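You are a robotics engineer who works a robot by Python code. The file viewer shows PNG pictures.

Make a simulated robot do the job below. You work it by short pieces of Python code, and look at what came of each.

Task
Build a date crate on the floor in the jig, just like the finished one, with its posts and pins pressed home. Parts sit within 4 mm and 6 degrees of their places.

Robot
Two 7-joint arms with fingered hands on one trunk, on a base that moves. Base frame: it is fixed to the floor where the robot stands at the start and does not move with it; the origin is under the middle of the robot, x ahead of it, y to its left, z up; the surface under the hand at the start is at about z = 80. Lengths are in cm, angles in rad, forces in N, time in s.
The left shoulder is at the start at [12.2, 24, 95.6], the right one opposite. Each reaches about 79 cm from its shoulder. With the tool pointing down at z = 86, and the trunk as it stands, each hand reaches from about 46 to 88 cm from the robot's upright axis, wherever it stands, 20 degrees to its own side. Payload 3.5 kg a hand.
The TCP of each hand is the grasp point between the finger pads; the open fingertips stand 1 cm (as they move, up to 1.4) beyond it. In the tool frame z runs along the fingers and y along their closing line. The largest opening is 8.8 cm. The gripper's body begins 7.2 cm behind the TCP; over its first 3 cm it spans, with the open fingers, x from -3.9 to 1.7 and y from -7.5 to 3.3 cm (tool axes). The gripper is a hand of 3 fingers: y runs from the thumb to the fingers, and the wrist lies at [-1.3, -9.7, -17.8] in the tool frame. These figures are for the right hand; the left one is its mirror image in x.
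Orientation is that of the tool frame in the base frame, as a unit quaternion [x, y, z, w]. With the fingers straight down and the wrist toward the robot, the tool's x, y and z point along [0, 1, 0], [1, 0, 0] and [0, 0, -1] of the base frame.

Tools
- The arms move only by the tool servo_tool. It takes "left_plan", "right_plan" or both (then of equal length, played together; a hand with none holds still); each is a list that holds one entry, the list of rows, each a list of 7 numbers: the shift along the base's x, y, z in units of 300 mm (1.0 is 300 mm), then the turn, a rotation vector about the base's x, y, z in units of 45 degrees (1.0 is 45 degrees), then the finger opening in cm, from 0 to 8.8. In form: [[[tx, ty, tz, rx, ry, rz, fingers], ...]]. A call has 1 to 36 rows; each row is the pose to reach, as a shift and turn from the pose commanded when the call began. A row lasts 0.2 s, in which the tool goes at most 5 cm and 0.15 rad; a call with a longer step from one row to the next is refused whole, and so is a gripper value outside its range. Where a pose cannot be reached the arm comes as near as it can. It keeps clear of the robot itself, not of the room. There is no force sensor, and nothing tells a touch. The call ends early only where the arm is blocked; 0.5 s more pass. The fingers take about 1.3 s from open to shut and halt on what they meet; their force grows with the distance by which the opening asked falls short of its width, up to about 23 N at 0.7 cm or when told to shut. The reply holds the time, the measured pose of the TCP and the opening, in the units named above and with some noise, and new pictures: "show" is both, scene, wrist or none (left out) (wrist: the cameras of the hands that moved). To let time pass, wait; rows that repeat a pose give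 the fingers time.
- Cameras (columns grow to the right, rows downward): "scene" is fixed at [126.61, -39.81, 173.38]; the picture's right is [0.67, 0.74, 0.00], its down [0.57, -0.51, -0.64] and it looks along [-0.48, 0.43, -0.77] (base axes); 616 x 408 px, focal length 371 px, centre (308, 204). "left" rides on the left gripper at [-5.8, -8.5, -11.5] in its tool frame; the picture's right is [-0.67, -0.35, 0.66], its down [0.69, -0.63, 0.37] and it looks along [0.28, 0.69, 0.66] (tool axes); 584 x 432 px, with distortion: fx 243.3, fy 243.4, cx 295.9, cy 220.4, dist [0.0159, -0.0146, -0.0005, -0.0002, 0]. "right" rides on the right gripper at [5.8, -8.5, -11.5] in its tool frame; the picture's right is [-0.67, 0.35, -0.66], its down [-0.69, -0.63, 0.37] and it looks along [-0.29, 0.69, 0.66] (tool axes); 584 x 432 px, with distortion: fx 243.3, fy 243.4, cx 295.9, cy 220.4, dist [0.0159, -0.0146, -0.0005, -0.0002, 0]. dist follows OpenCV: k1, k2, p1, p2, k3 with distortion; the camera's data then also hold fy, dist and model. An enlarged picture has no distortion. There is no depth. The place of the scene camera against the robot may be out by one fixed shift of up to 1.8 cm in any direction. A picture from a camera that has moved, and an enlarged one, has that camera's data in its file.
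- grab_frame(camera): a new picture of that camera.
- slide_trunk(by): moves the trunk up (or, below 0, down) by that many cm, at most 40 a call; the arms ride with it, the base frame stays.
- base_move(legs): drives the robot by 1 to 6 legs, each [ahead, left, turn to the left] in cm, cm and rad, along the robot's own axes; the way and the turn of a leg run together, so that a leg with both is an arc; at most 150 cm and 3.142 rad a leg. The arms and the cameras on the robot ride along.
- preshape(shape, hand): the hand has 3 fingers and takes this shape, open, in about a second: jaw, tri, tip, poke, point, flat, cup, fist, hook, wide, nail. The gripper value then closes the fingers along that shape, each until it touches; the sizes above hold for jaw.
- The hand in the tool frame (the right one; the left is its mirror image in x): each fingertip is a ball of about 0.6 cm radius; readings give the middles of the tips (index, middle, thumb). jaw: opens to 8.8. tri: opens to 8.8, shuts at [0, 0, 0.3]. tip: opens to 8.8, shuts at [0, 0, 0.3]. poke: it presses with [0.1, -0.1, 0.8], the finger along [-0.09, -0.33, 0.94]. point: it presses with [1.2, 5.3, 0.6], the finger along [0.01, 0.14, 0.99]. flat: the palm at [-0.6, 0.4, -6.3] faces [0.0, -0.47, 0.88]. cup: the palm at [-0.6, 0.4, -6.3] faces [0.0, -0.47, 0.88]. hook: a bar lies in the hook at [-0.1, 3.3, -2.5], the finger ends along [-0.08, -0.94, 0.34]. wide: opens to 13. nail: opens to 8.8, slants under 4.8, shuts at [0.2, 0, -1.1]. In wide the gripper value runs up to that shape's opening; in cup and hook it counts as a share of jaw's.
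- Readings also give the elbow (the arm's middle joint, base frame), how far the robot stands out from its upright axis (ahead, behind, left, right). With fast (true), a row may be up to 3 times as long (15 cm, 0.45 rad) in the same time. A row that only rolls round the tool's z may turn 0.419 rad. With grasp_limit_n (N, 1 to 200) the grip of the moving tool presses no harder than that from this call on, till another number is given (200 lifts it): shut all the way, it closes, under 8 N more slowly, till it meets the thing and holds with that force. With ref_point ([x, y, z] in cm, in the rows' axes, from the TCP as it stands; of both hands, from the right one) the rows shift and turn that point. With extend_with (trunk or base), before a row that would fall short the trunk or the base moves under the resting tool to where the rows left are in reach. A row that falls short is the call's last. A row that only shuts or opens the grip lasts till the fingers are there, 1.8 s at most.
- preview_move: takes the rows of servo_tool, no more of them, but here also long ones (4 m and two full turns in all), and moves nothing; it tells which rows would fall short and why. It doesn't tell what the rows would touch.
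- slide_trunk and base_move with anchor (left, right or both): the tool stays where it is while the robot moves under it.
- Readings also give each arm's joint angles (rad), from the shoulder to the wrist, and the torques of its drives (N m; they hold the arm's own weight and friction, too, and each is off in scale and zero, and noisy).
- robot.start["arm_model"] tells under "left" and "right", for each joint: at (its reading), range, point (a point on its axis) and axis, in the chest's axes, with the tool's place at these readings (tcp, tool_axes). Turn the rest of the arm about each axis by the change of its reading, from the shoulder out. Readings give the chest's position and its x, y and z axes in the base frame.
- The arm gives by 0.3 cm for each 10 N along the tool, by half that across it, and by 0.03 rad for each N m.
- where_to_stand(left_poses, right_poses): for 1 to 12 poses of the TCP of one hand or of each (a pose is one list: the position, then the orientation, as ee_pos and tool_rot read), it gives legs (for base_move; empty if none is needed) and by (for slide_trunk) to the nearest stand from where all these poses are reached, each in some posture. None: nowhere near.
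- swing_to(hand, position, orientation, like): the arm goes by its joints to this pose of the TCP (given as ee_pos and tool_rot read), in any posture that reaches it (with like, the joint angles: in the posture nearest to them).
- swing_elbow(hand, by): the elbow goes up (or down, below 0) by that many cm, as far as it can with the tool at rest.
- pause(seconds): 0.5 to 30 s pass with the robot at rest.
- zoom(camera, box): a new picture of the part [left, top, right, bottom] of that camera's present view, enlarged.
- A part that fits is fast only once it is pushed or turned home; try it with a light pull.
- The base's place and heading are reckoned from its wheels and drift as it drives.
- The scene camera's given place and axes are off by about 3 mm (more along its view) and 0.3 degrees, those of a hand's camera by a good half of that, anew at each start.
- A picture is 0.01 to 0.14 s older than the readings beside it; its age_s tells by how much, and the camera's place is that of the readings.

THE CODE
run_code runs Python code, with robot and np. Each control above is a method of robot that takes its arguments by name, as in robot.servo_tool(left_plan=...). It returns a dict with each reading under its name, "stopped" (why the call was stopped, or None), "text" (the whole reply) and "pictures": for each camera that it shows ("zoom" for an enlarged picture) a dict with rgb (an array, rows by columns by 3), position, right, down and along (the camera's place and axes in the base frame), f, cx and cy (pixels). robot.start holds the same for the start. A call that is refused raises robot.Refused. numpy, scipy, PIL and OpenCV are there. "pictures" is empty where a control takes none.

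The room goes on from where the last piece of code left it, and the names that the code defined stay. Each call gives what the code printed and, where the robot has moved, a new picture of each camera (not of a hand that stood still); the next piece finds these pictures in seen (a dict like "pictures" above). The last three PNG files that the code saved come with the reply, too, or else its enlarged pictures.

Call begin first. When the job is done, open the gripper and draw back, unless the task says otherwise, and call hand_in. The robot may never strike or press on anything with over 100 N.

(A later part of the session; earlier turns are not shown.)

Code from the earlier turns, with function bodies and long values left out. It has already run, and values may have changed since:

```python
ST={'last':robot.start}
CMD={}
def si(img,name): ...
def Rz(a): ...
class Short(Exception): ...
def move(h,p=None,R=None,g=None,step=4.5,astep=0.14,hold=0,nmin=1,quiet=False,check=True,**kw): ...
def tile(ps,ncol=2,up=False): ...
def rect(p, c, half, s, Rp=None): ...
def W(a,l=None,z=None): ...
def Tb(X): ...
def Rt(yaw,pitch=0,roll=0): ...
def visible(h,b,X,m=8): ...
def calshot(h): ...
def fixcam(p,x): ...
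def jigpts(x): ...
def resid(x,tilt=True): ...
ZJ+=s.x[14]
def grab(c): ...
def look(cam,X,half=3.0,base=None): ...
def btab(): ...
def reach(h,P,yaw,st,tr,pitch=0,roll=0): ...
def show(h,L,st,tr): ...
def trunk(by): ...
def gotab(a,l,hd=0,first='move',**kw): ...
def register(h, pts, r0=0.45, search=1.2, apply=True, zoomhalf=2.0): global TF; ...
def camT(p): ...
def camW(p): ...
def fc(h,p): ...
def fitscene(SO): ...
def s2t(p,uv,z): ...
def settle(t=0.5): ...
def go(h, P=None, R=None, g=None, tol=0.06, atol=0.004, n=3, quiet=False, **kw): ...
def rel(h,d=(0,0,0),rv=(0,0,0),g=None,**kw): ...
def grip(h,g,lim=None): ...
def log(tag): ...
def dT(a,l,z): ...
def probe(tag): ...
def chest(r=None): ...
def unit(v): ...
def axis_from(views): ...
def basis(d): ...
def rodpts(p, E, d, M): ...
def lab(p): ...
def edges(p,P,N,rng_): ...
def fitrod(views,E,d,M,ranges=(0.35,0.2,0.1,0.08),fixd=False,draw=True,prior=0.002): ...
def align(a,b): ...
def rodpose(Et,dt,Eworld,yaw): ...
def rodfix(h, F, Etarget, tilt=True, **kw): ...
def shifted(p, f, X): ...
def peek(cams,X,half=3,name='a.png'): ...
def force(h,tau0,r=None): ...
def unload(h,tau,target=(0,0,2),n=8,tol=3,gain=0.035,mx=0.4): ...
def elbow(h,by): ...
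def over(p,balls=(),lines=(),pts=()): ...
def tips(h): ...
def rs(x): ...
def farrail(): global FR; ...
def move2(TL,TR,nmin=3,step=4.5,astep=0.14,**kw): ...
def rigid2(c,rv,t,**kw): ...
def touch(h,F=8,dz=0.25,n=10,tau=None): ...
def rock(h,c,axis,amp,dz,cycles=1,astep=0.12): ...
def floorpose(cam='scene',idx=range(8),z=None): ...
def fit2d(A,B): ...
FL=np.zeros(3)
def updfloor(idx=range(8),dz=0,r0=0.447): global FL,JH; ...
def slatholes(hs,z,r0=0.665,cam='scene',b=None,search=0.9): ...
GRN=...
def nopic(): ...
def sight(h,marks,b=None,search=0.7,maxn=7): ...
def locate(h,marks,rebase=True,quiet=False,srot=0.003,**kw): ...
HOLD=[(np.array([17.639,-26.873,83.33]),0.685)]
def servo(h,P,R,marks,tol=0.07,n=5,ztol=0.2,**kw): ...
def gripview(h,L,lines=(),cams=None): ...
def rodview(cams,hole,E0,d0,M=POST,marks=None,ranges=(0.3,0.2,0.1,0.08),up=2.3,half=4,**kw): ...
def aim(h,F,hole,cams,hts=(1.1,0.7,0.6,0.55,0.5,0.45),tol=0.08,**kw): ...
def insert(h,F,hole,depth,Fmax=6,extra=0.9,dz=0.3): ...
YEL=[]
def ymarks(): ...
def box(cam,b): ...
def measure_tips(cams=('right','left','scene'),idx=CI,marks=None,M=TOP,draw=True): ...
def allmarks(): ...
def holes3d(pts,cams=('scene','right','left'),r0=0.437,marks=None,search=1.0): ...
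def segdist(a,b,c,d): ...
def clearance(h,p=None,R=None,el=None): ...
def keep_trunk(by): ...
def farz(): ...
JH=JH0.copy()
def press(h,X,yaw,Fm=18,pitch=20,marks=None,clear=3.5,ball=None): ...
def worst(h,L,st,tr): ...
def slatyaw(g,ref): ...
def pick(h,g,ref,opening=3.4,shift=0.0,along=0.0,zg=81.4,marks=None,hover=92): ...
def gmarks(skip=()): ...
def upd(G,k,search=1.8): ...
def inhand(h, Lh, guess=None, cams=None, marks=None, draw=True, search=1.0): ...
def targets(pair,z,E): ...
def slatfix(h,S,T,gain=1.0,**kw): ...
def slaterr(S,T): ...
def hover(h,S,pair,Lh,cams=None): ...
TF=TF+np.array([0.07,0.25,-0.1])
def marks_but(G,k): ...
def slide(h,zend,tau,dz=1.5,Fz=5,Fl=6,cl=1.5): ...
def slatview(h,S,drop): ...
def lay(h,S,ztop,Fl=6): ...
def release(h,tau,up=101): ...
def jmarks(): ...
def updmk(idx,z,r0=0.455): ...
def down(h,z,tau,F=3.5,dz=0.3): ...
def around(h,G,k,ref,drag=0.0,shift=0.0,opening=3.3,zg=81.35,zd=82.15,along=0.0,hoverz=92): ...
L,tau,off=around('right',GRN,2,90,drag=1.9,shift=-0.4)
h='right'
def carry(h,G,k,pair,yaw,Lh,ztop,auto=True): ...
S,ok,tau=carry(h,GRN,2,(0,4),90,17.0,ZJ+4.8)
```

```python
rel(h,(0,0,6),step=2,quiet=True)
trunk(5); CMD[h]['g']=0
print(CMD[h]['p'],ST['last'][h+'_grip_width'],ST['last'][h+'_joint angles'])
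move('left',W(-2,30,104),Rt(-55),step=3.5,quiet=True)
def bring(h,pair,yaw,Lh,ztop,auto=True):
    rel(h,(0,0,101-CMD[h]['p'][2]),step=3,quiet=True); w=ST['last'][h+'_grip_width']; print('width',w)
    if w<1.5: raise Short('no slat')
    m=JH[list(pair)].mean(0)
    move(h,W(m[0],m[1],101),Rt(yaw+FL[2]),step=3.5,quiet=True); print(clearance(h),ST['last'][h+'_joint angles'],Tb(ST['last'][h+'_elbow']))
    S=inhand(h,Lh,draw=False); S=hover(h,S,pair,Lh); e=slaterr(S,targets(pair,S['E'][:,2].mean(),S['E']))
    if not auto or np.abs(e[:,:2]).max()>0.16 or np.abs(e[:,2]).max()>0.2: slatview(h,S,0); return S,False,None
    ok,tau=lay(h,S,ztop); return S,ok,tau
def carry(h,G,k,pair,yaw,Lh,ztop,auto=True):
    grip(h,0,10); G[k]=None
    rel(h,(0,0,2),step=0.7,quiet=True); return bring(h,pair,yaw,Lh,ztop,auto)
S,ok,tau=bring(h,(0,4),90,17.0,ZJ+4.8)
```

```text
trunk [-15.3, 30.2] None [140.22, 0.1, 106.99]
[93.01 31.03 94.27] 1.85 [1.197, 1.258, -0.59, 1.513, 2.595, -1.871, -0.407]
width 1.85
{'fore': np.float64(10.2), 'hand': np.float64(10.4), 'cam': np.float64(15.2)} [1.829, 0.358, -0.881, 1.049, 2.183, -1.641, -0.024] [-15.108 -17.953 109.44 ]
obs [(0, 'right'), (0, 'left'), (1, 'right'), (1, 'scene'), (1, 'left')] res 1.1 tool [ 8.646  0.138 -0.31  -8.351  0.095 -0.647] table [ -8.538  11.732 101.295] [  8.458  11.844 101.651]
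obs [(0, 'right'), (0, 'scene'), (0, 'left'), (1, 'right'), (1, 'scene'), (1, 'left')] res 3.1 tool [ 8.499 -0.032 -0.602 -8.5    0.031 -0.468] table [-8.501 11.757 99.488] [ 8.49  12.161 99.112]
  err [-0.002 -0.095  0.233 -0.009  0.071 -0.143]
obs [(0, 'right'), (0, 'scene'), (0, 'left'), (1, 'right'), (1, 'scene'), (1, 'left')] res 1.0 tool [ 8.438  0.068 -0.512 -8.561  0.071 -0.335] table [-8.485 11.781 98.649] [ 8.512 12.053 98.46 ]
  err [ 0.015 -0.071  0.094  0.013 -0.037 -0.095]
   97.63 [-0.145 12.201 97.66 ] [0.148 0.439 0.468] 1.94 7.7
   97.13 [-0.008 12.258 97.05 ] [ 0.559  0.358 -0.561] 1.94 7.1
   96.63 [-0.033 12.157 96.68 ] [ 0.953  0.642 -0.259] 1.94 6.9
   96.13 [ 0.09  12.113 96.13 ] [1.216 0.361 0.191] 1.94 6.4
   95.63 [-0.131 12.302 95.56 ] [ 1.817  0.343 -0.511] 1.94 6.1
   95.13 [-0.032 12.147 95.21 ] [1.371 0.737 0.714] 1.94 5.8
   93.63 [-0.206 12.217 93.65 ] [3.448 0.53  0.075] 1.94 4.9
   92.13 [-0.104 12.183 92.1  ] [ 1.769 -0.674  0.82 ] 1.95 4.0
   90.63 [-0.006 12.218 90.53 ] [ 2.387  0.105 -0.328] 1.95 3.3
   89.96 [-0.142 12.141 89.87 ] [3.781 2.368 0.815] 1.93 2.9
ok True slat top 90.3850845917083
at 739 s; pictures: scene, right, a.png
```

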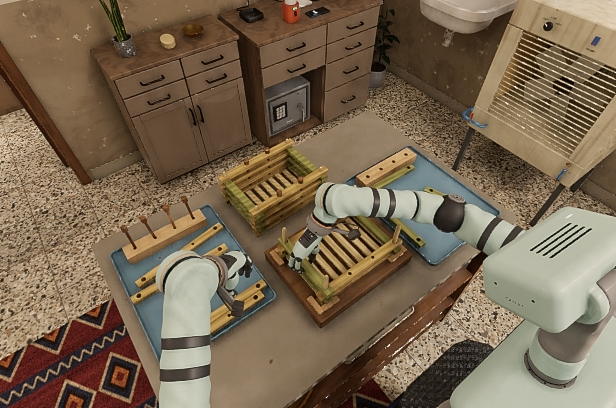

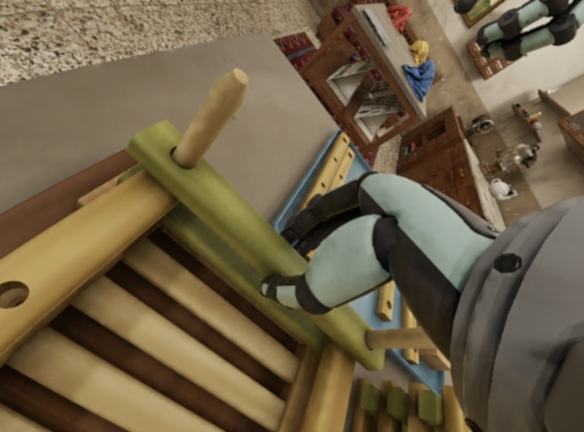

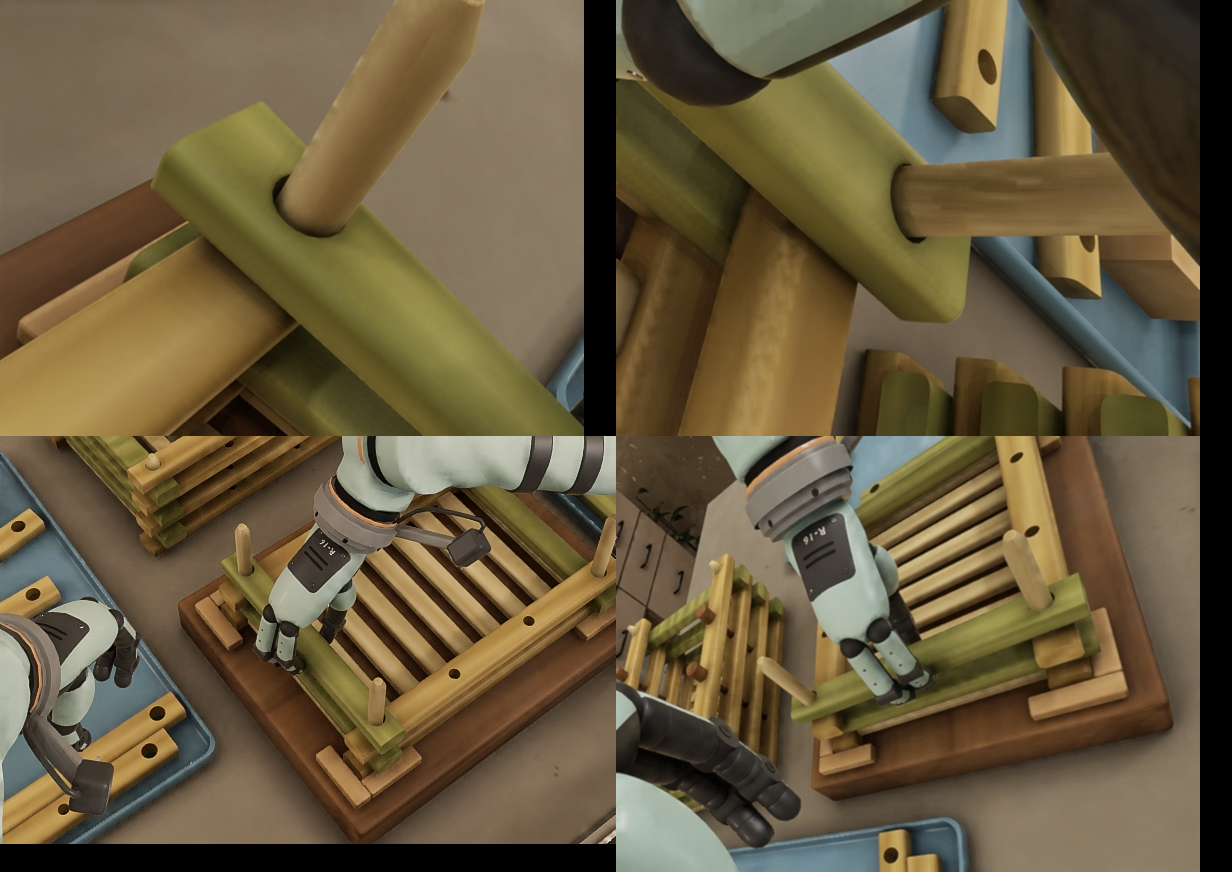

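```python
def around(h,G,k,ref,drag=0.0,shift=0.0,opening=3.3,zg=81.35,zd=82.15,along=0.0,hoverz=92):
    g=G[k]; mk=allmarks; yaw=slatyaw(g,ref); R=Rt(yaw); c=W(g.mean(0))+R.apply([along,shift,0]); y=R.apply([0,1,0])
    if CMD[h]['p'][2]>99 and hoverz<99: move(h,[c[0],c[1],CMD[h]['p'][2]-0.0 if False else 100],R,g=opening,step=3.5,astep=0.12,quiet=True)
    move(h,[c[0],c[1],85],R,g=opening,step=2.5,quiet=True); locate(h,mk(),quiet=True)
    move(h,[c[0],c[1],83.9],R,step=0.7,quiet=True)
    L=servo(h,[c[0],c[1],83.6],R,mk(),tol=0.12,ztol=0.4,n=3,quiet=True)
    move(h,[c[0],c[1],83.0],R,step=0.3,quiet=True); tau=np.array(ST['last'][h+'_joint torques'])
    ok=down(h,zd,tau); print('at drag height',CMD[h]['p'][2],force(h,tau),ST['last'][h+'_fingertips'])
    if not ok and CMD[h]['p'][2]>82.45: return locate(h,mk()),tau,None
    if drag:
        s=np.sign(drag)*(opening-2.3)/2
        rel(h,-y*(drag+s+shift),step=0.3,quiet=True); print('dragged',force(h,tau)); rel(h,y*s,step=0.3,quiet=True); g0=G[k].copy(); upd(G,k,search=2.6)
        if np.linalg.norm(G[k].mean(0)-g0.mean(0))<abs(drag)*0.5: return locate(h,mk()),tau,None
    g=G[k]; yaw=slatyaw(g,ref); R=Rt(yaw); c=W(g.mean(0))+R.apply([along,0,0]); locate(h,mk(),quiet=True)
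    move(h,[c[0],c[1],CMD[h]['p'][2]-0.1],R,step=0.3,quiet=True,nmin=2)
    if not down(h,zg,tau,dz=0.22): rel(h,(0,0,0.12),quiet=True)
    upd(G,k); L=locate(h,mk(),quiet=True); c=W(G[k].mean(0))+R.apply([along,0,0]); off=R.inv().apply(L['p']-[c[0],c[1],zg])
    print('yaw %.1f'%yaw,'off(tool)',off,'F',force(h,tau),'elbow',Tb(ST['last'][h+'_elbow']),ST['last'][h+'_fingertips'])
    return L,tau,off
release(h,tau,101)
upd(GRN,1)
L,tau,off=around('right',GRN,1,90,drag=1.6)
gripview('right',L); nopic()
```

```text
right grip 3.27 [[0.67, 2.28, 0.3], [-0.62, 2.27, 0.28], [-0.04, -2.32, 0.32]]
after release [ 0.582 -0.21   0.541]
slat 1 [  7.712 -22.75   81.75   -9.298 -22.683  81.75 ] [np.float64(1.0), np.float64(1.0)] 17.010355773248012
  touch at 82.15 [-1.811 -1.82   4.156]
at drag height 82.15 [-1.811 -1.82   4.156] [[0.75, 2.23, 0.33], [-0.72, 2.11, 0.32], [-0.03, -2.3, 0.32]]
dragged [-0.922  0.078  0.992]
slat 1 [  7.697 -24.295  81.75   -9.313 -24.283  81.75 ] [np.float64(1.0), np.float64(1.0)] 17.009973430840134
slat 1 [  7.699 -24.297  81.75   -9.315 -24.283  81.75 ] [np.float64(1.0), np.float64(1.0)] 17.014452710564566
yaw 90.0 off(tool) [ 0.06  -0.211 -0.317] F [-0.72  -0.588  0.205] elbow [-26.424 -42.64   97.39 ] [[0.68, 2.22, 0.41], [-0.74, 2.37, 0.34], [-0.03, -2.3, 0.32]]
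at 758 s; pictures: scene, right, a.png
```

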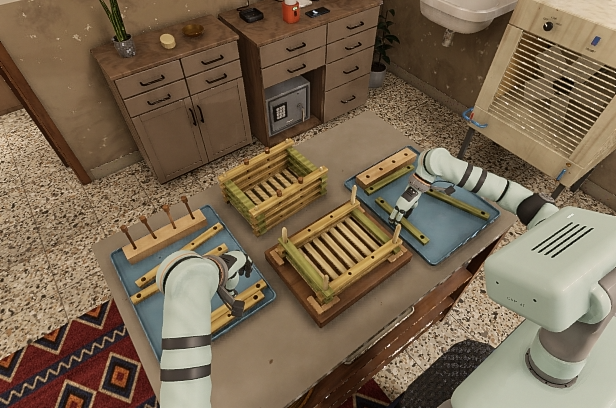

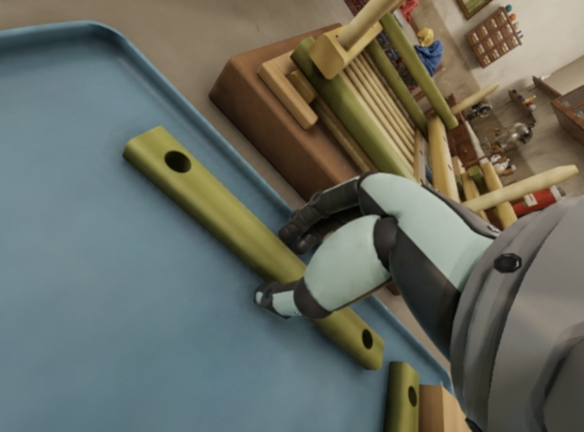

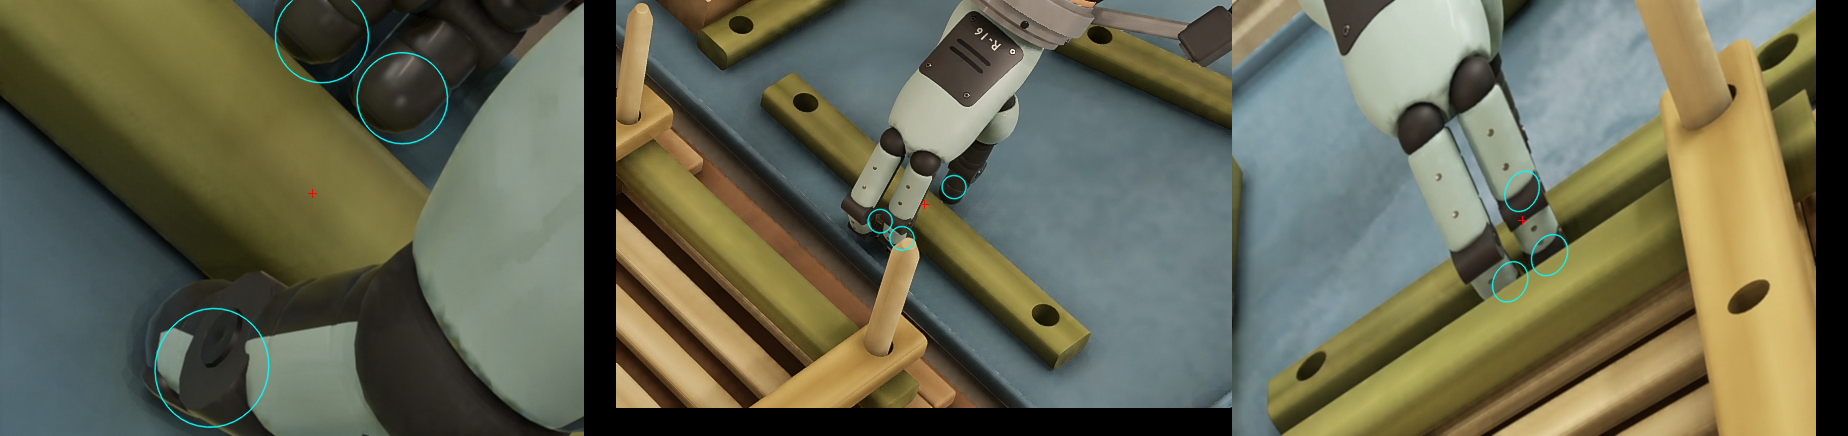

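```python
S,ok,tau=carry(h,GRN,1,(3,7),90,17.0,ZJ+4.8)
```

```text
right grip 1.84 [[0.7, 1.46, 0.43], [-0.73, 1.51, 0.25], [0.05, -1.92, 0.33]]
width 1.78
{'fore': np.float64(18.5), 'hand': np.float64(10.3), 'cam': np.float64(15.0)} [1.569, 0.927, -0.747, 1.429, 2.48, -1.855, -0.106] [-19.04  -36.116 107.63 ]
obs [(0, 'right'), (0, 'scene'), (1, 'right'), (1, 'scene')] res 1.0 tool [ 8.693 -0.269  0.244 -8.3   -0.017 -0.188] table [ -8.27  -12.012 100.941] [  8.717 -11.516 101.387]
obs [(0, 'right'), (0, 'scene'), (1, 'right'), (1, 'scene'), (1, 'left')] res 1.2 tool [ 8.458 -0.255  0.109 -8.533 -0.008 -0.388] table [ -8.099 -12.153  99.32 ] [  8.901 -11.981  99.35 ]
  err [ 0.066 -0.008  0.065  0.067 -0.073  0.094]
obs [(0, 'right'), (0, 'scene'), (1, 'right'), (1, 'scene')] res 3.0 tool [ 8.515 -0.203 -0.356 -8.48   0.188 -0.266] table [ -8.074 -12.215  98.817] [  8.913 -11.889  98.251]
  err [ 0.09  -0.07   0.262  0.079  0.019 -0.304]
obs [(0, 'right'), (0, 'scene'), (1, 'right'), (1, 'scene'), (1, 'left')] res 1.3 tool [ 8.483 -0.434 -0.306 -8.512 -0.062 -0.154] table [ -8.252 -12.16   98.631] [  8.742 -11.829  98.312]
  err [-0.087 -0.015  0.176 -0.092  0.079 -0.143]
obs [(0, 'right'), (0, 'scene'), (1, 'right'), (1, 'scene'), (1, 'left')] res 1.4 tool [ 8.389 -0.038 -0.335 -8.607  0.326 -0.238] table [ -8.094 -12.16   98.171] [  8.905 -12.003  98.284]
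  err [ 0.07  -0.015 -0.184  0.071 -0.095 -0.071]
   97.44 [  0.366 -11.747  97.69 ] [2.219 1.727 0.244] 1.74 7.5
   96.94 [  0.265 -11.743  97.27 ] [ 0.684 -0.316  0.334] 1.74 7.2
   96.44 [  0.407 -11.775  96.76 ] [2.109 1.744 0.574] 1.73 6.7
   95.94 [  0.326 -11.749  96.21 ] [2.864 2.312 0.256] 1.72 6.4
   95.44 [  0.399 -11.805  95.62 ] [1.027 0.885 0.099] 1.72 5.9
   94.94 [  0.326 -11.759  95.11 ] [3.133 1.964 0.332] 1.72 5.6
   93.44 [  0.406 -11.745  93.7  ] [ 2.621  2.186 -0.269] 1.72 4.6
   91.94 [  0.315 -11.74   92.26 ] [ 0.5    1.142 -0.29 ] 1.75 3.8
   90.44 [  0.429 -11.614  90.73 ] [ 3.556  2.387 -0.552] 1.72 3.0
   90.1 [  0.315 -11.74   90.3  ] [ 2.497  1.284 -0.359] 1.72 3.0
ok True slat top 90.3850845917083
at 774 s; pictures: scene, right, a.png
```

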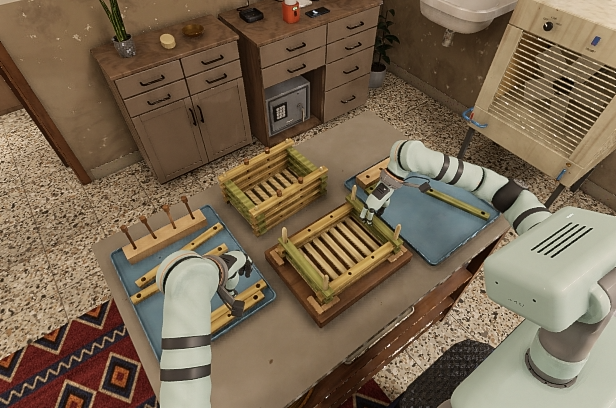

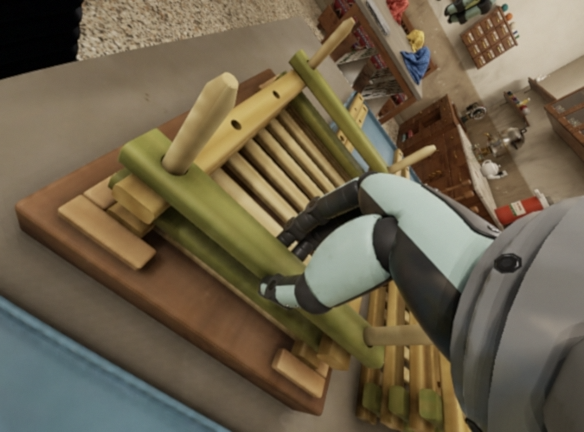

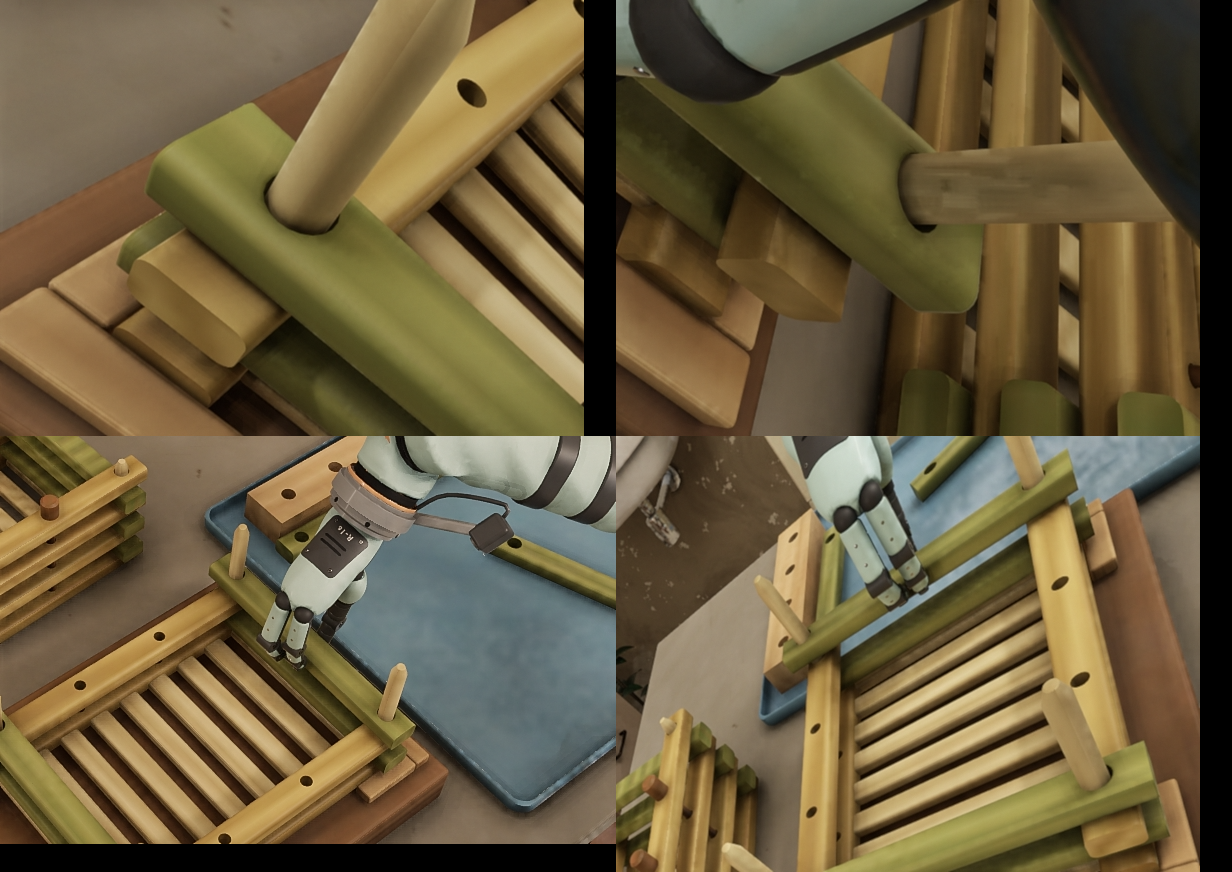

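```python
release(h,tau,103)
move('right',W(-2,-27,104),Rt(60),step=3.5,quiet=True)
updmk((1,2,5,6),ZJ+3.2); updfloor([1,2,5,6],3.2,0.462)
st=tuple(btab()); print(st)
LY=[((-8.5,0,91),0),((-8.5,0,101),0),((8.5,0,91),0),((8.5,0,101),0)]+[((*YEL[k].mean(0)[:2],81.3),slatyaw(YEL[k],0)) for k in (0,1,4,5)]
for tr in (-5,-3,-1,1,3): print(tr,worst('left',LY,st,tr).T.round(2).tolist(), worst('right',[((-2,-27,104),60),((2,-27,104),45)],st,tr)[:,0])
print(HOLD); nopic()
```

```text
right grip 3.32 [[0.71, 2.36, 0.32], [-0.87, 2.19, 0.33], [0.0, -2.43, 0.25]]
after release [3.349 1.203 0.011]
mark 1 [ 0.003 -0.007] 0.465
mark 2 [-0.016 -0.007] 0.466
mark 5 [-0.019  0.035] 0.467
mark 6 [-0.036  0.032] 0.464
floor [ 0.15  -0.014  0.89 ] n 4 res 0.026
(np.float64(-55.93083959812854), np.float64(2.18285020403776), np.float64(-0.16273555385633748))
-5 [[0.45, 0.31, 0.73, 0.55, -0.66, 0.48, 0.62, 0.56], [108.02, 111.71, 99.93, 104.95, 97.65, 87.78, 89.96, 90.37]] [0.032 0.274]
-3 [[0.48, 0.39, 0.82, 0.63, -1.27, 0.41, 0.64, 0.58], [109.51, 113.04, 100.8, 106.11, 97.6, 89.35, 90.93, 91.29]] [0.102 0.339]
-1 [[0.48, 0.46, 0.91, 0.72, -2.14, 0.32, 0.67, 0.61], [110.82, 114.63, 101.55, 107.18, 99.45, 91.22, 91.87, 92.22]] [0.171 0.403]
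1 [[0.48, 0.54, 0.91, 0.73, -3.11, 0.2, 0.71, 0.64], [111.88, 116.14, 102.18, 108.14, 100.76, 93.54, 92.81, 93.15]] [0.24  0.467]
3 [[0.49, 0.61, 0.88, 0.73, -4.18, -0.0, 0.76, 0.69], [112.61, 117.54, 102.76, 109.04, 101.54, 96.88, 93.76, 94.13]] [0.307 0.53 ]
[(array([ 17.639, -26.873,  83.33 ]), 0.685), (array([ 17.63 , -32.875,  83.33 ]), 0.685), (array([ 17.62 , -38.875,  83.33 ]), 0.685)]
at 780 s; pictures: scene, right
```

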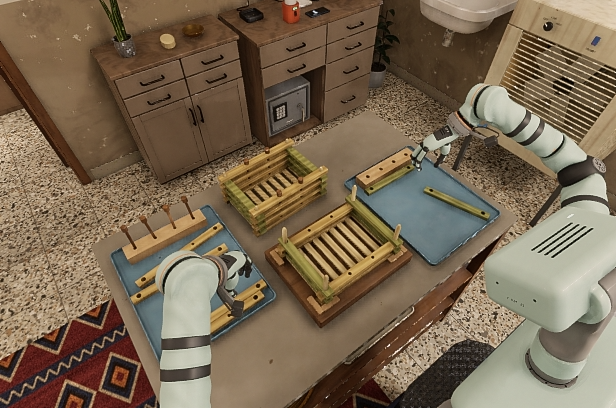

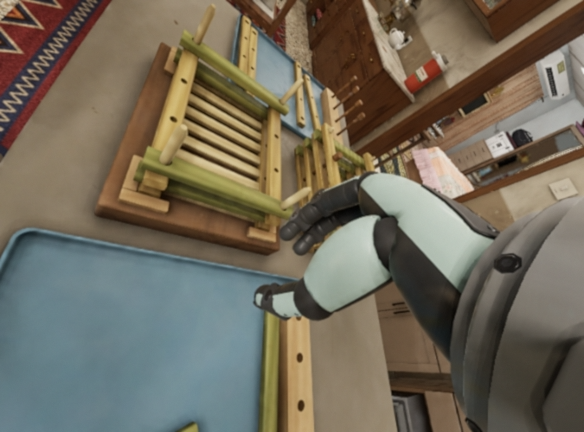

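```python
def topdrag(h,G,k,ref,d,F=4,z0=83.8,pitch=0):
    g=G[k]; yaw=slatyaw(g,ref); R=Rt(yaw,pitch); c=W(g.mean(0))
    move(h,[c[0],c[1],100],R,g=0.3,step=3.5,astep=0.12,quiet=True); move(h,[c[0],c[1],86],R,step=2.5,quiet=True); locate(h,allmarks(),quiet=True)
    move(h,[c[0],c[1],z0+0.8],R,step=0.7,quiet=True); servo(h,[c[0],c[1],z0+0.5],R,allmarks(),tol=0.12,ztol=0.4,n=3,quiet=True)
    move(h,[c[0],c[1],z0],R,step=0.3,quiet=True); tau=np.array(ST['last'][h+'_joint torques'])
    if down(h,82.0,tau,F=F,dz=0.2): print('no touch'); return
    y=Rt(yaw).apply([0,1,0]); n=int(np.ceil(abs(d)/1.0))
    for i in range(n):
        rel(h,y*d/n,step=0.35,quiet=True,check=False); Fo=force(h,tau); print('  ',Fo)
        if Fo[2]<F-1.5: rel(h,(0,0,-0.12),quiet=True,check=False)
        if Fo[2]>F+5: rel(h,(0,0,0.12),quiet=True,check=False)
        if np.hypot(*Fo[:2])>10: break
    rel(h,(0,0,3),step=0.8,quiet=True); G[k]=G[k]+Rz(-TF[2]).apply(y)*d; upd(G,k,search=2.0)
h='left'
topdrag(h,YEL,4,0,5.0)
upd(YEL,5); upd(YEL,1)
V=[look('scene',W(8,35,82),18),look('left',W(8,35,82),18)]; si(tile(V,2),'a.png'); nopic()
```

```text
touch at 83.0 [-1.218  0.845  4.548]
   [-1.725  0.396  3.836]
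   [ 1.625 -0.309  3.103]
   [-0.078  1.025  3.198]
   [-2.088  1.23   3.905]
   [-0.88   0.679  4.404]
slat 4 [ 9.758 47.202 81.75   9.581 23.207 81.75 ] [np.float64(1.0), np.float64(1.0)] 23.995526140189803
slat 5 [ 2.851 49.387 81.75   3.543 25.402 81.75 ] [np.float64(1.0), np.float64(1.0)] 23.99490140439157
slat 1 [22.196 49.935 81.75  22.554 25.942 81.75 ] [np.float64(1.0), np.float64(1.0)] 23.995135560496234
at 798 s; pictures: scene, left, a.png
```

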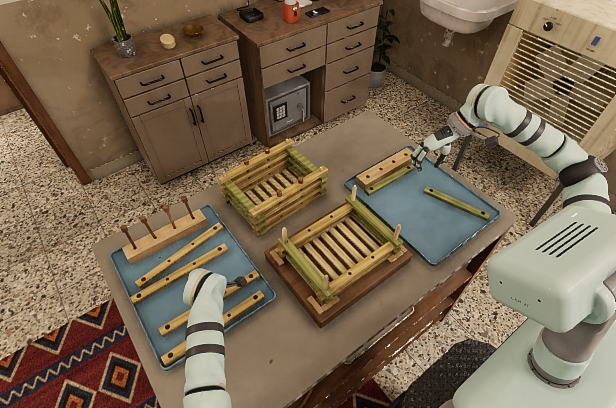

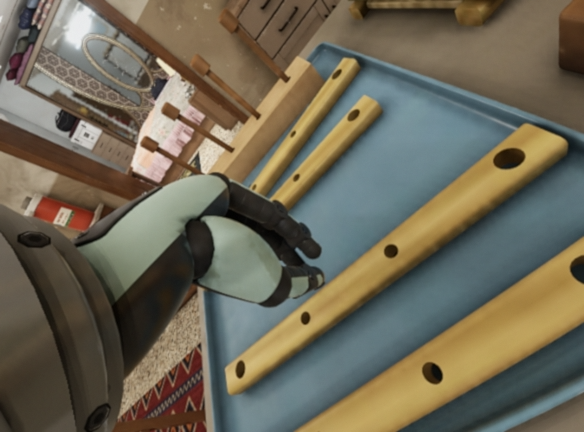

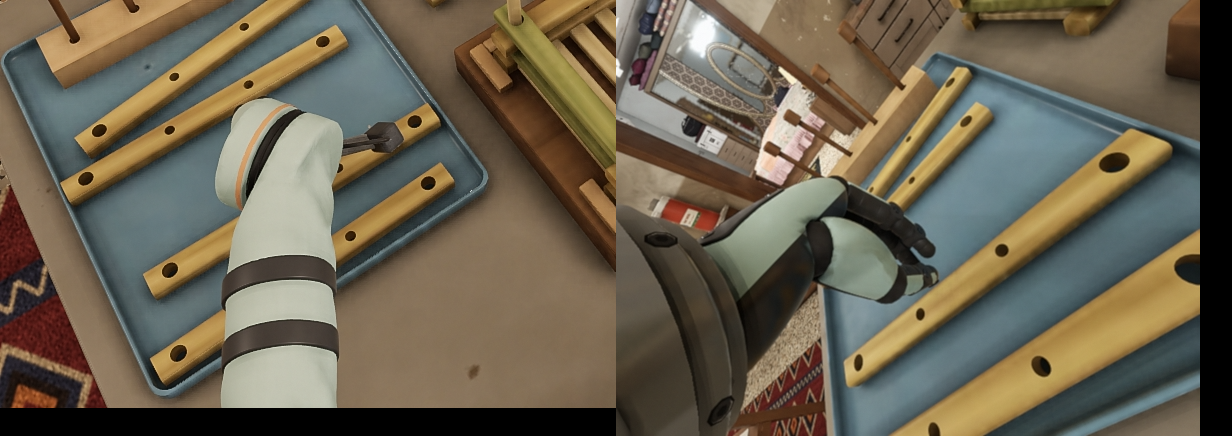

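```python
move(h,g=3.3,quiet=True)
L,tau,off=around(h,YEL,4,0,zg=81.45)
if off is not None and abs(off[1])<0.3:
    S,ok,tau=carry(h,YEL,4,(4,7),0,24.0,ZJ+6.4)
else: gripview(h,L); nopic()
```

```text
at drag height 82.15 [ 0.329 -0.09  -0.323] [[-0.84, 2.21, 0.33], [0.75, 2.12, 0.33], [0.03, -2.29, 0.13]]
slat 4 [ 9.757 47.2   81.75   9.583 23.205 81.75 ] [np.float64(1.0), np.float64(1.0)] 23.995642494205068
yaw -0.4 off(tool) [ 0.001 -0.078 -0.046] F [-1.162  0.876  2.806] elbow [-26.926  48.93  100.86 ] [[-0.84, 2.21, 0.33], [0.75, 2.12, 0.33], [0.03, -2.29, 0.13]]
left grip 2.07 [[-0.72, 1.51, 0.29], [0.72, 1.44, 0.28], [0.04, -1.89, 0.16]]
width 1.79
{'fore': np.float64(13.5), 'hand': np.float64(12.1), 'cam': np.float64(15.4)} [1.838, 0.546, -1.058, 1.293, 1.59, -1.841, 1.682] [-15.463  27.455 111.51 ]
obs [(0, 'left'), (0, 'scene'), (0, 'right'), (1, 'left'), (1, 'right')] res 2.8 tool [ 12.103  -0.355  -0.445 -11.896  -0.177  -0.294] table [  8.235  11.995 101.135] [  8.667 -11.999 100.783]
obs [(0, 'left'), (0, 'scene'), (0, 'right'), (1, 'left'), (1, 'right')] res 3.1 tool [ 12.098  -0.315  -0.322 -11.901  -0.119  -0.155] table [ 8.457 12.259 99.073] [  8.851 -11.737  99.3  ]
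  err [-0.005  0.142 -0.182  0.015  0.144  0.045]
obs [(0, 'left'), (0, 'scene'), (0, 'right'), (1, 'left'), (1, 'right')] res 1.9 tool [ 12.096  -0.196  -0.487 -11.903  -0.003  -0.281] table [ 8.447 12.154 98.786] [  8.877 -11.841  98.62 ]
  err [-0.015  0.038  0.231  0.042  0.039  0.065]
   97.82 [ 8.925  0.199 97.85 ] [ 0.208 -0.224 -0.429] 1.78 9.9
   97.32 [ 8.807  0.153 97.53 ] [ 1.61  -1.891 -0.496] 1.78 9.7
   96.82 [ 8.883  0.227 97.03 ] [-0.275 -0.481 -0.004] 1.78 9.3
   96.32 [ 8.861  0.276 96.36 ] [-0.05  -0.534 -0.388] 1.78 8.9
   95.82 [ 8.87   0.286 95.88 ] [ 0.813 -0.351 -0.394] 1.78 8.6
   95.32 [ 8.746  0.169 95.52 ] [ 1.619 -1.442 -0.764] 1.78 8.5
   93.82 [ 8.954  0.211 94.02 ] [-0.489  0.633  0.966] 1.83 7.6
   92.32 [ 8.988  0.142 92.43 ] [ 0.865 -0.515 -0.582] 1.83 7.0
   91.6 [ 8.994  0.213 91.69 ] [ 0.483  0.21  -0.099] 1.83 6.6
ok True slat top 91.98508459170831
at 824 s; pictures: scene, left, a.png
```

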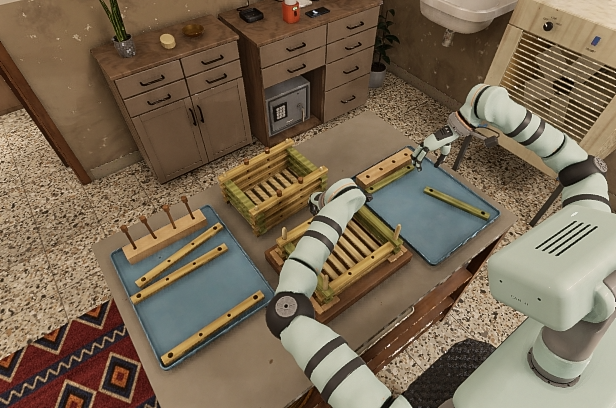

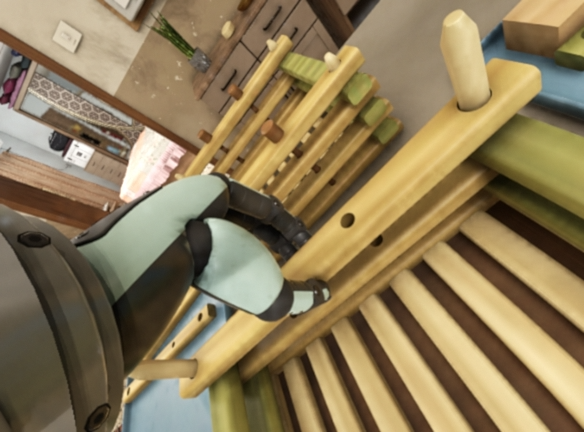

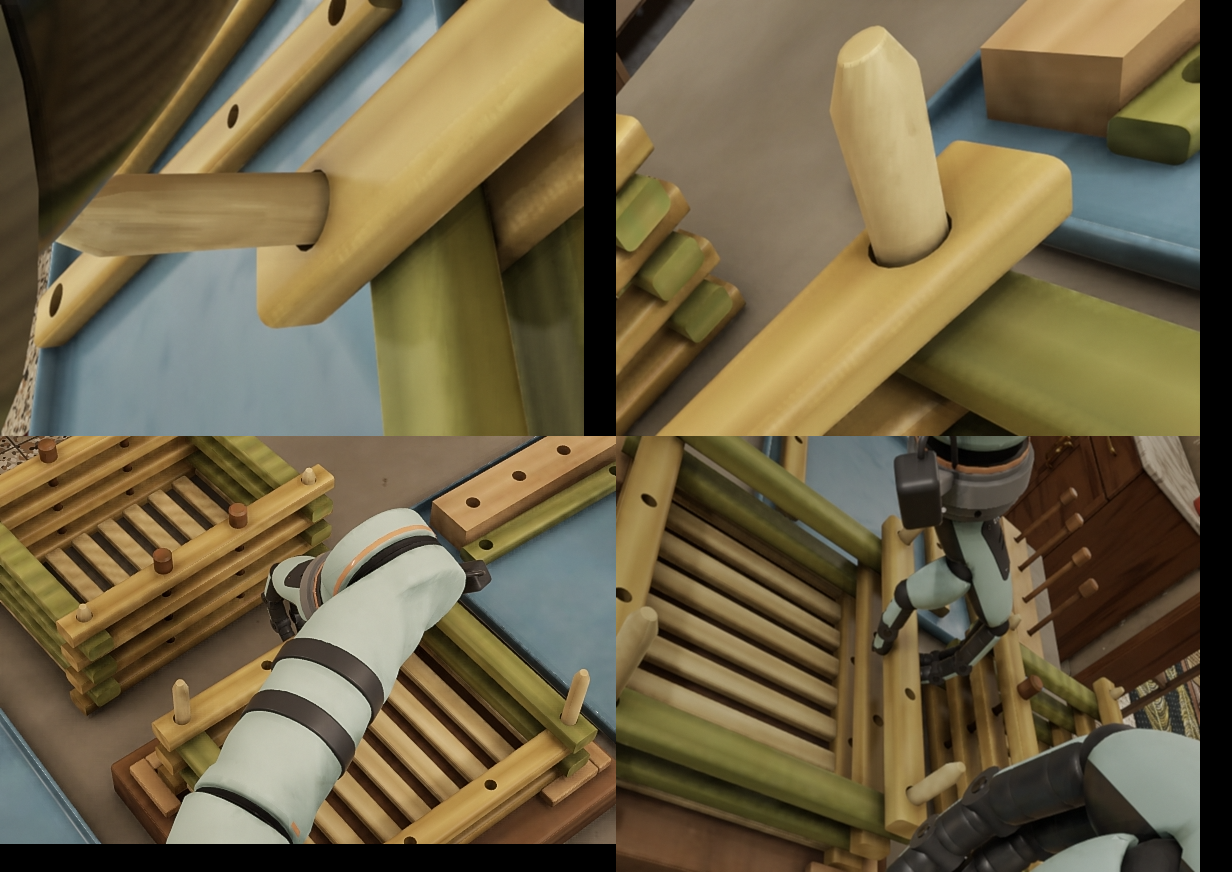

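```python
release(h,tau,101)
move(h,W(3.2,37.4,101),Rt(0),step=3.5,quiet=True)
updmk((5,6),ZJ+6.4)
topdrag(h,YEL,5,0,4.0)
move(h,g=3.3,quiet=True)
L,tau,off=around(h,YEL,5,0,zg=81.45)
gripview(h,L); nopic()
```

```text
left grip 3.14 [[-0.79, 2.23, 0.33], [0.69, 2.32, 0.31], [0.0, -2.38, 0.37]]
after release [ 0.545 -0.774 -0.382]
mark 5 [0.026 0.039] 0.467
mark 6 [-0.018  0.035] 0.466
  touch at 83.0 [-1.558  0.601  5.049]
   [ 0.75  -0.271  2.244]
   [0.373 0.389 4.569]
   [-3.025  0.715  8.447]
   [-0.672  0.371 -0.372]
slat 5 [ 6.849 49.502 81.75   7.542 25.517 81.75 ] [np.float64(0.41), np.float64(0.36)] 23.994901404391562
at drag height 82.15 [0.689 0.246 0.032] [[-0.8, 2.16, 0.45], [0.72, 2.17, 0.4], [0.01, -2.31, 0.24]]
  touch at 81.47 [-1.026  0.805  4.292]
slat 5 [ 6.849 49.502 81.75   7.542 25.517 81.75 ] [np.float64(0.48), np.float64(0.47)] 23.994901404391562
yaw 1.7 off(tool) [0.106 0.165 0.07 ] F [-0.577 -0.168  2.678] elbow [-29.332  50.811 101.6  ] [[-0.73, 2.2, 0.3], [0.74, 2.2, 0.26], [0.01, -2.31, 0.24]]
at 857 s; pictures: scene, left, a.png
```

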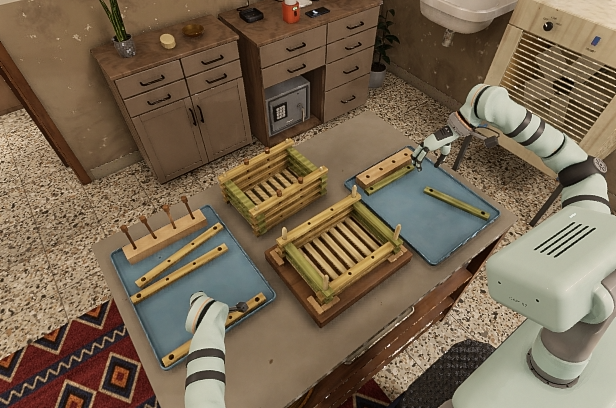

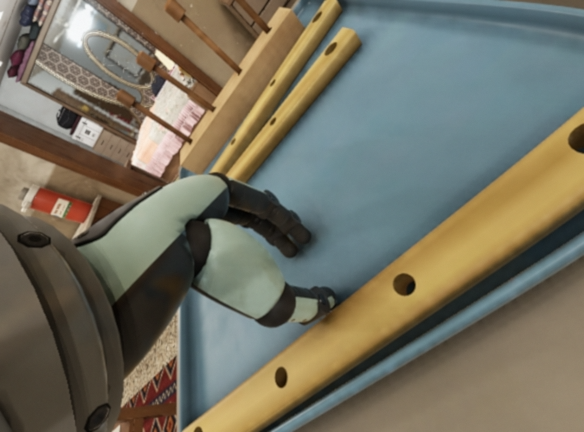

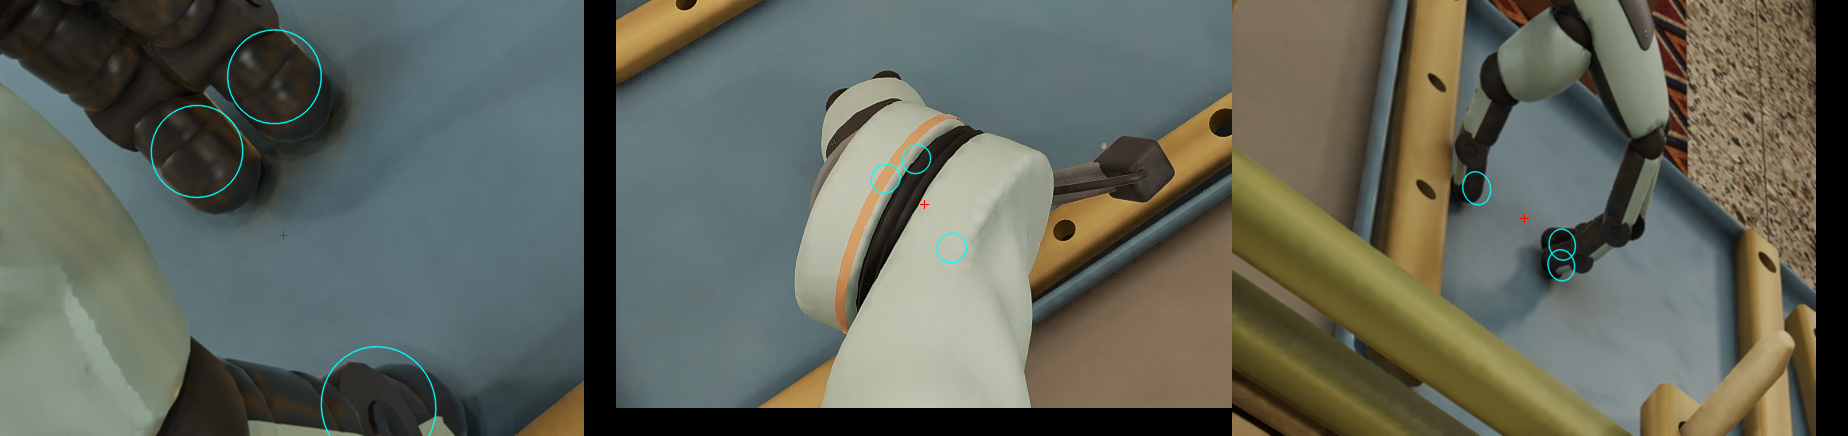

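```python
rel(h,(0,0,3),step=1,quiet=True); move(h,W(12,36,92),Rt(0),step=3,quiet=True)
YEL[5]=YEL[5]-[4,0.1,0]; upd(YEL,5,search=2); upd(YEL,1); upd(YEL,0)
move(h,W(3,22,100),Rt(-10),step=3,quiet=True)
b=grab('scene'); z=look('scene',W(3,38,81.7),16,b)
Rp=Rz(TF[2]).as_matrix()
img,g=rect(z,W(4,37,81.6),17,28,Rp); si(img,'a.png'); print(g[0],g[-1]); nopic()
```

```text
slat 5 [ 2.313 49.384 81.75   2.771 25.394 81.75 ] [np.float64(1.0), np.float64(1.0)] 23.994493328379722
slat 1 [22.199 49.935 81.75  22.555 25.939 81.75 ] [np.float64(1.0), np.float64(1.0)] 23.999106594574442
slat 0 [26.148 47.203 81.75  30.045 23.52  81.75 ] [np.float64(1.0), np.float64(1.0)] 24.001554036115483
-17.0 17.0
at 861 s; pictures: scene, left, a.png
```

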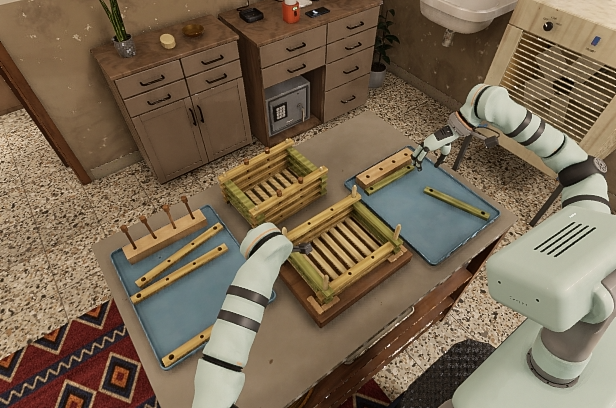

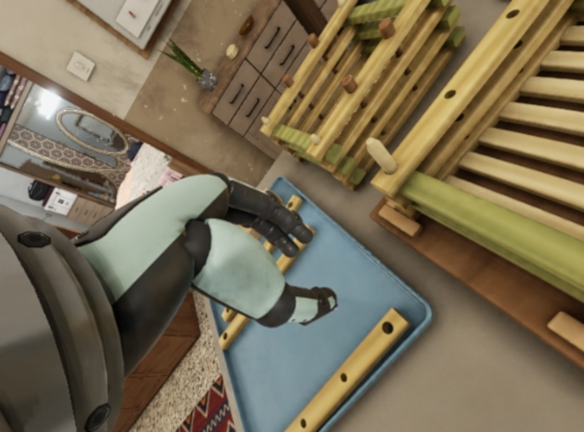

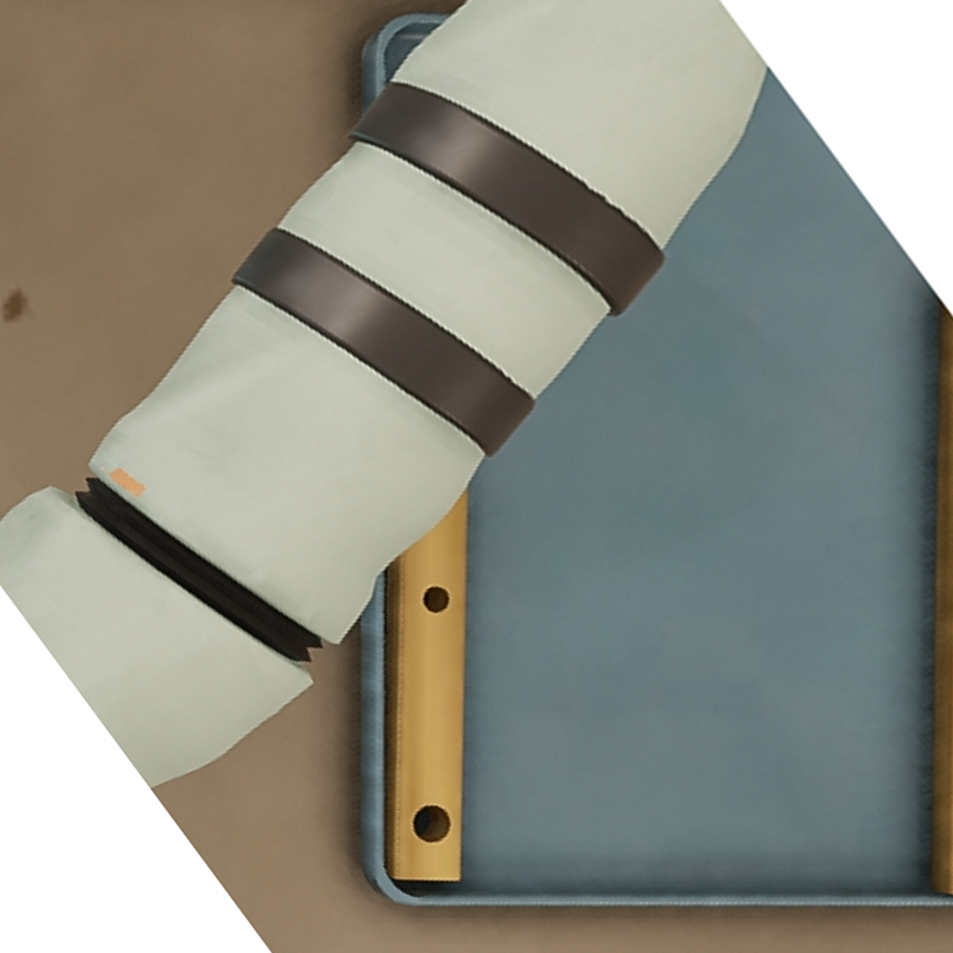

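```python
g=YEL[5]; R=Rt(slatyaw(g,0)); y=R.apply([0,1,0]); c=W(g.mean(0))+y*0.1
move(h,[c[0],c[1],100],R,g=3.3,step=3.5,quiet=True); move(h,[c[0],c[1],85.5],R,step=2.5,quiet=True); locate(h,allmarks(),quiet=True)
move(h,[c[0],c[1],84.2],R,step=0.7,quiet=True); L=servo(h,[c[0],c[1],83.9],R,allmarks(),tol=0.12,ztol=0.4,n=3,quiet=True)
move(h,[c[0],c[1],83.3],R,step=0.3,quiet=True); tau=np.array(ST['last'][h+'_joint torques'])
ok=down(h,82.0,tau,F=2.5,dz=0.2); L=locate(h,allmarks(),rebase=False)
gripview(h,L); nopic()
```

```text
touch at 82.3 [-2.395  0.812  2.675]
left n 7 true [ 2.641 37.324 82.417] true-meas [ 0.039 -0.215  0.157] true-cmd [-0.002 -0.067  0.117] rot [-0.001 -0.003  0.002] rot-cmd [-0.004  0.002  0.001] res 0.005
at 872 s; pictures: scene, left, a.png
```

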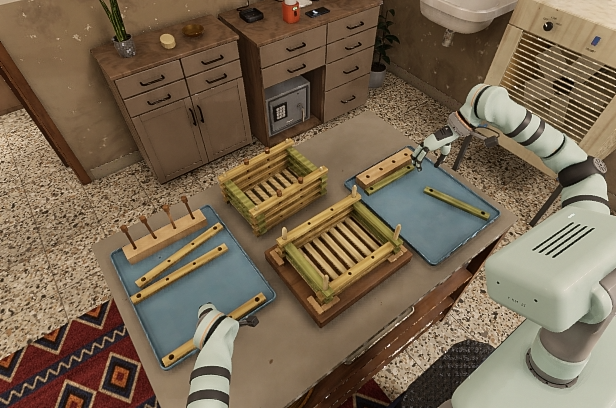

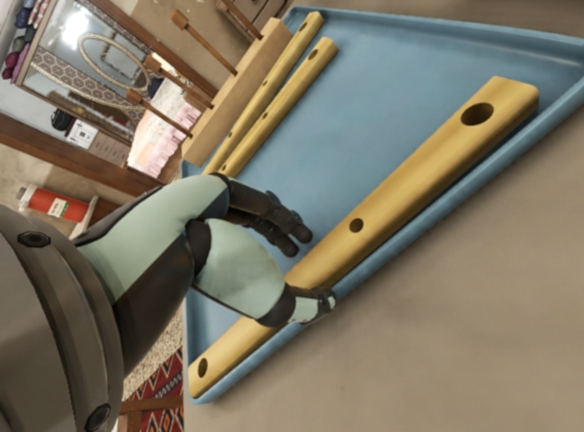

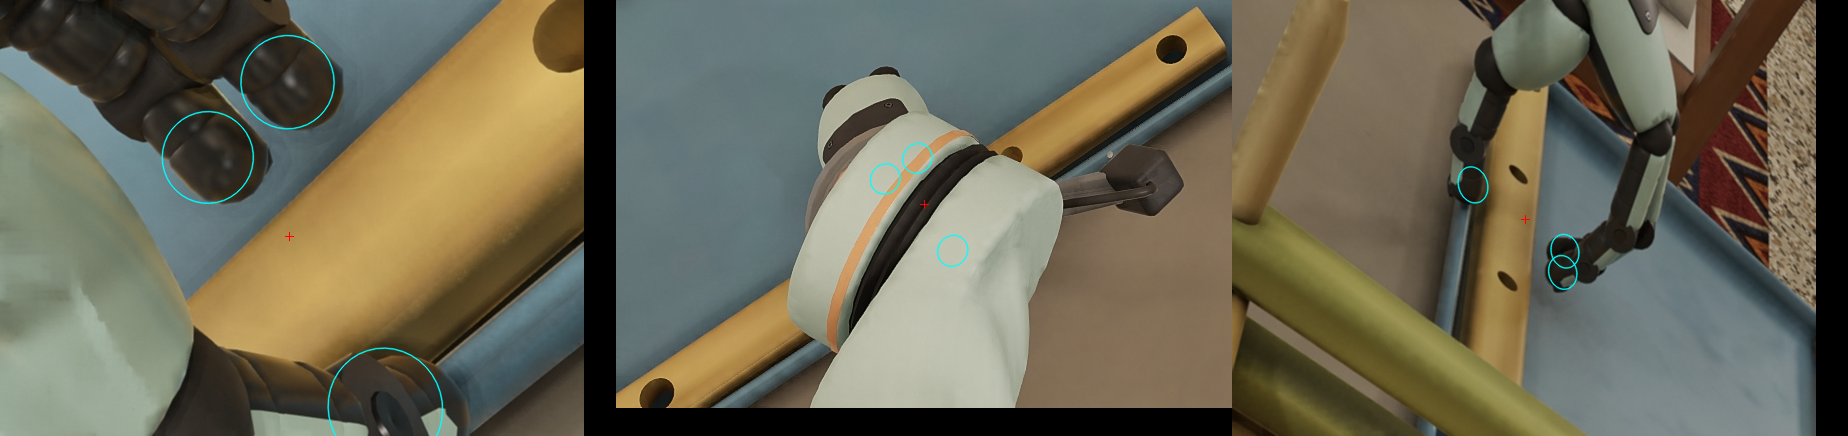

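```python
rel(h,np.array([0,0,0.08])+y*0.4,step=0.2,quiet=True); print(force(h,tau))
for i in range(3):
    rel(h,y*1.0,step=0.3,quiet=True); Fo=force(h,tau); print(Fo)
    if np.linalg.norm(Fo)>8: break
rel(h,-y*0.6,step=0.3,quiet=True)
upd(YEL,5,search=3.3); upd(YEL,1); L=locate(h,allmarks(),rebase=False); gripview(h,L); nopic()
```

```text
[-1.64  -0.47   1.624]
[-7.26   1.03   3.401]
slat 5 [ 3.434 49.433 81.75   3.828 25.443 81.75 ] [np.float64(1.0), np.float64(1.0)] 23.993366685035614
slat 1 [23.288 49.929 81.75  23.609 25.934 81.75 ] [np.float64(1.0), np.float64(1.0)] 23.996921696881543
left n 6 true [ 3.489 37.287 82.432] true-meas [ 0.001 -0.171  0.042] true-cmd [ 0.047 -0.119  0.052] rot [-0.    -0.004  0.001] rot-cmd [-0.003  0.004 -0.003] res 0.006
at 875 s; pictures: scene, left, a.png
```

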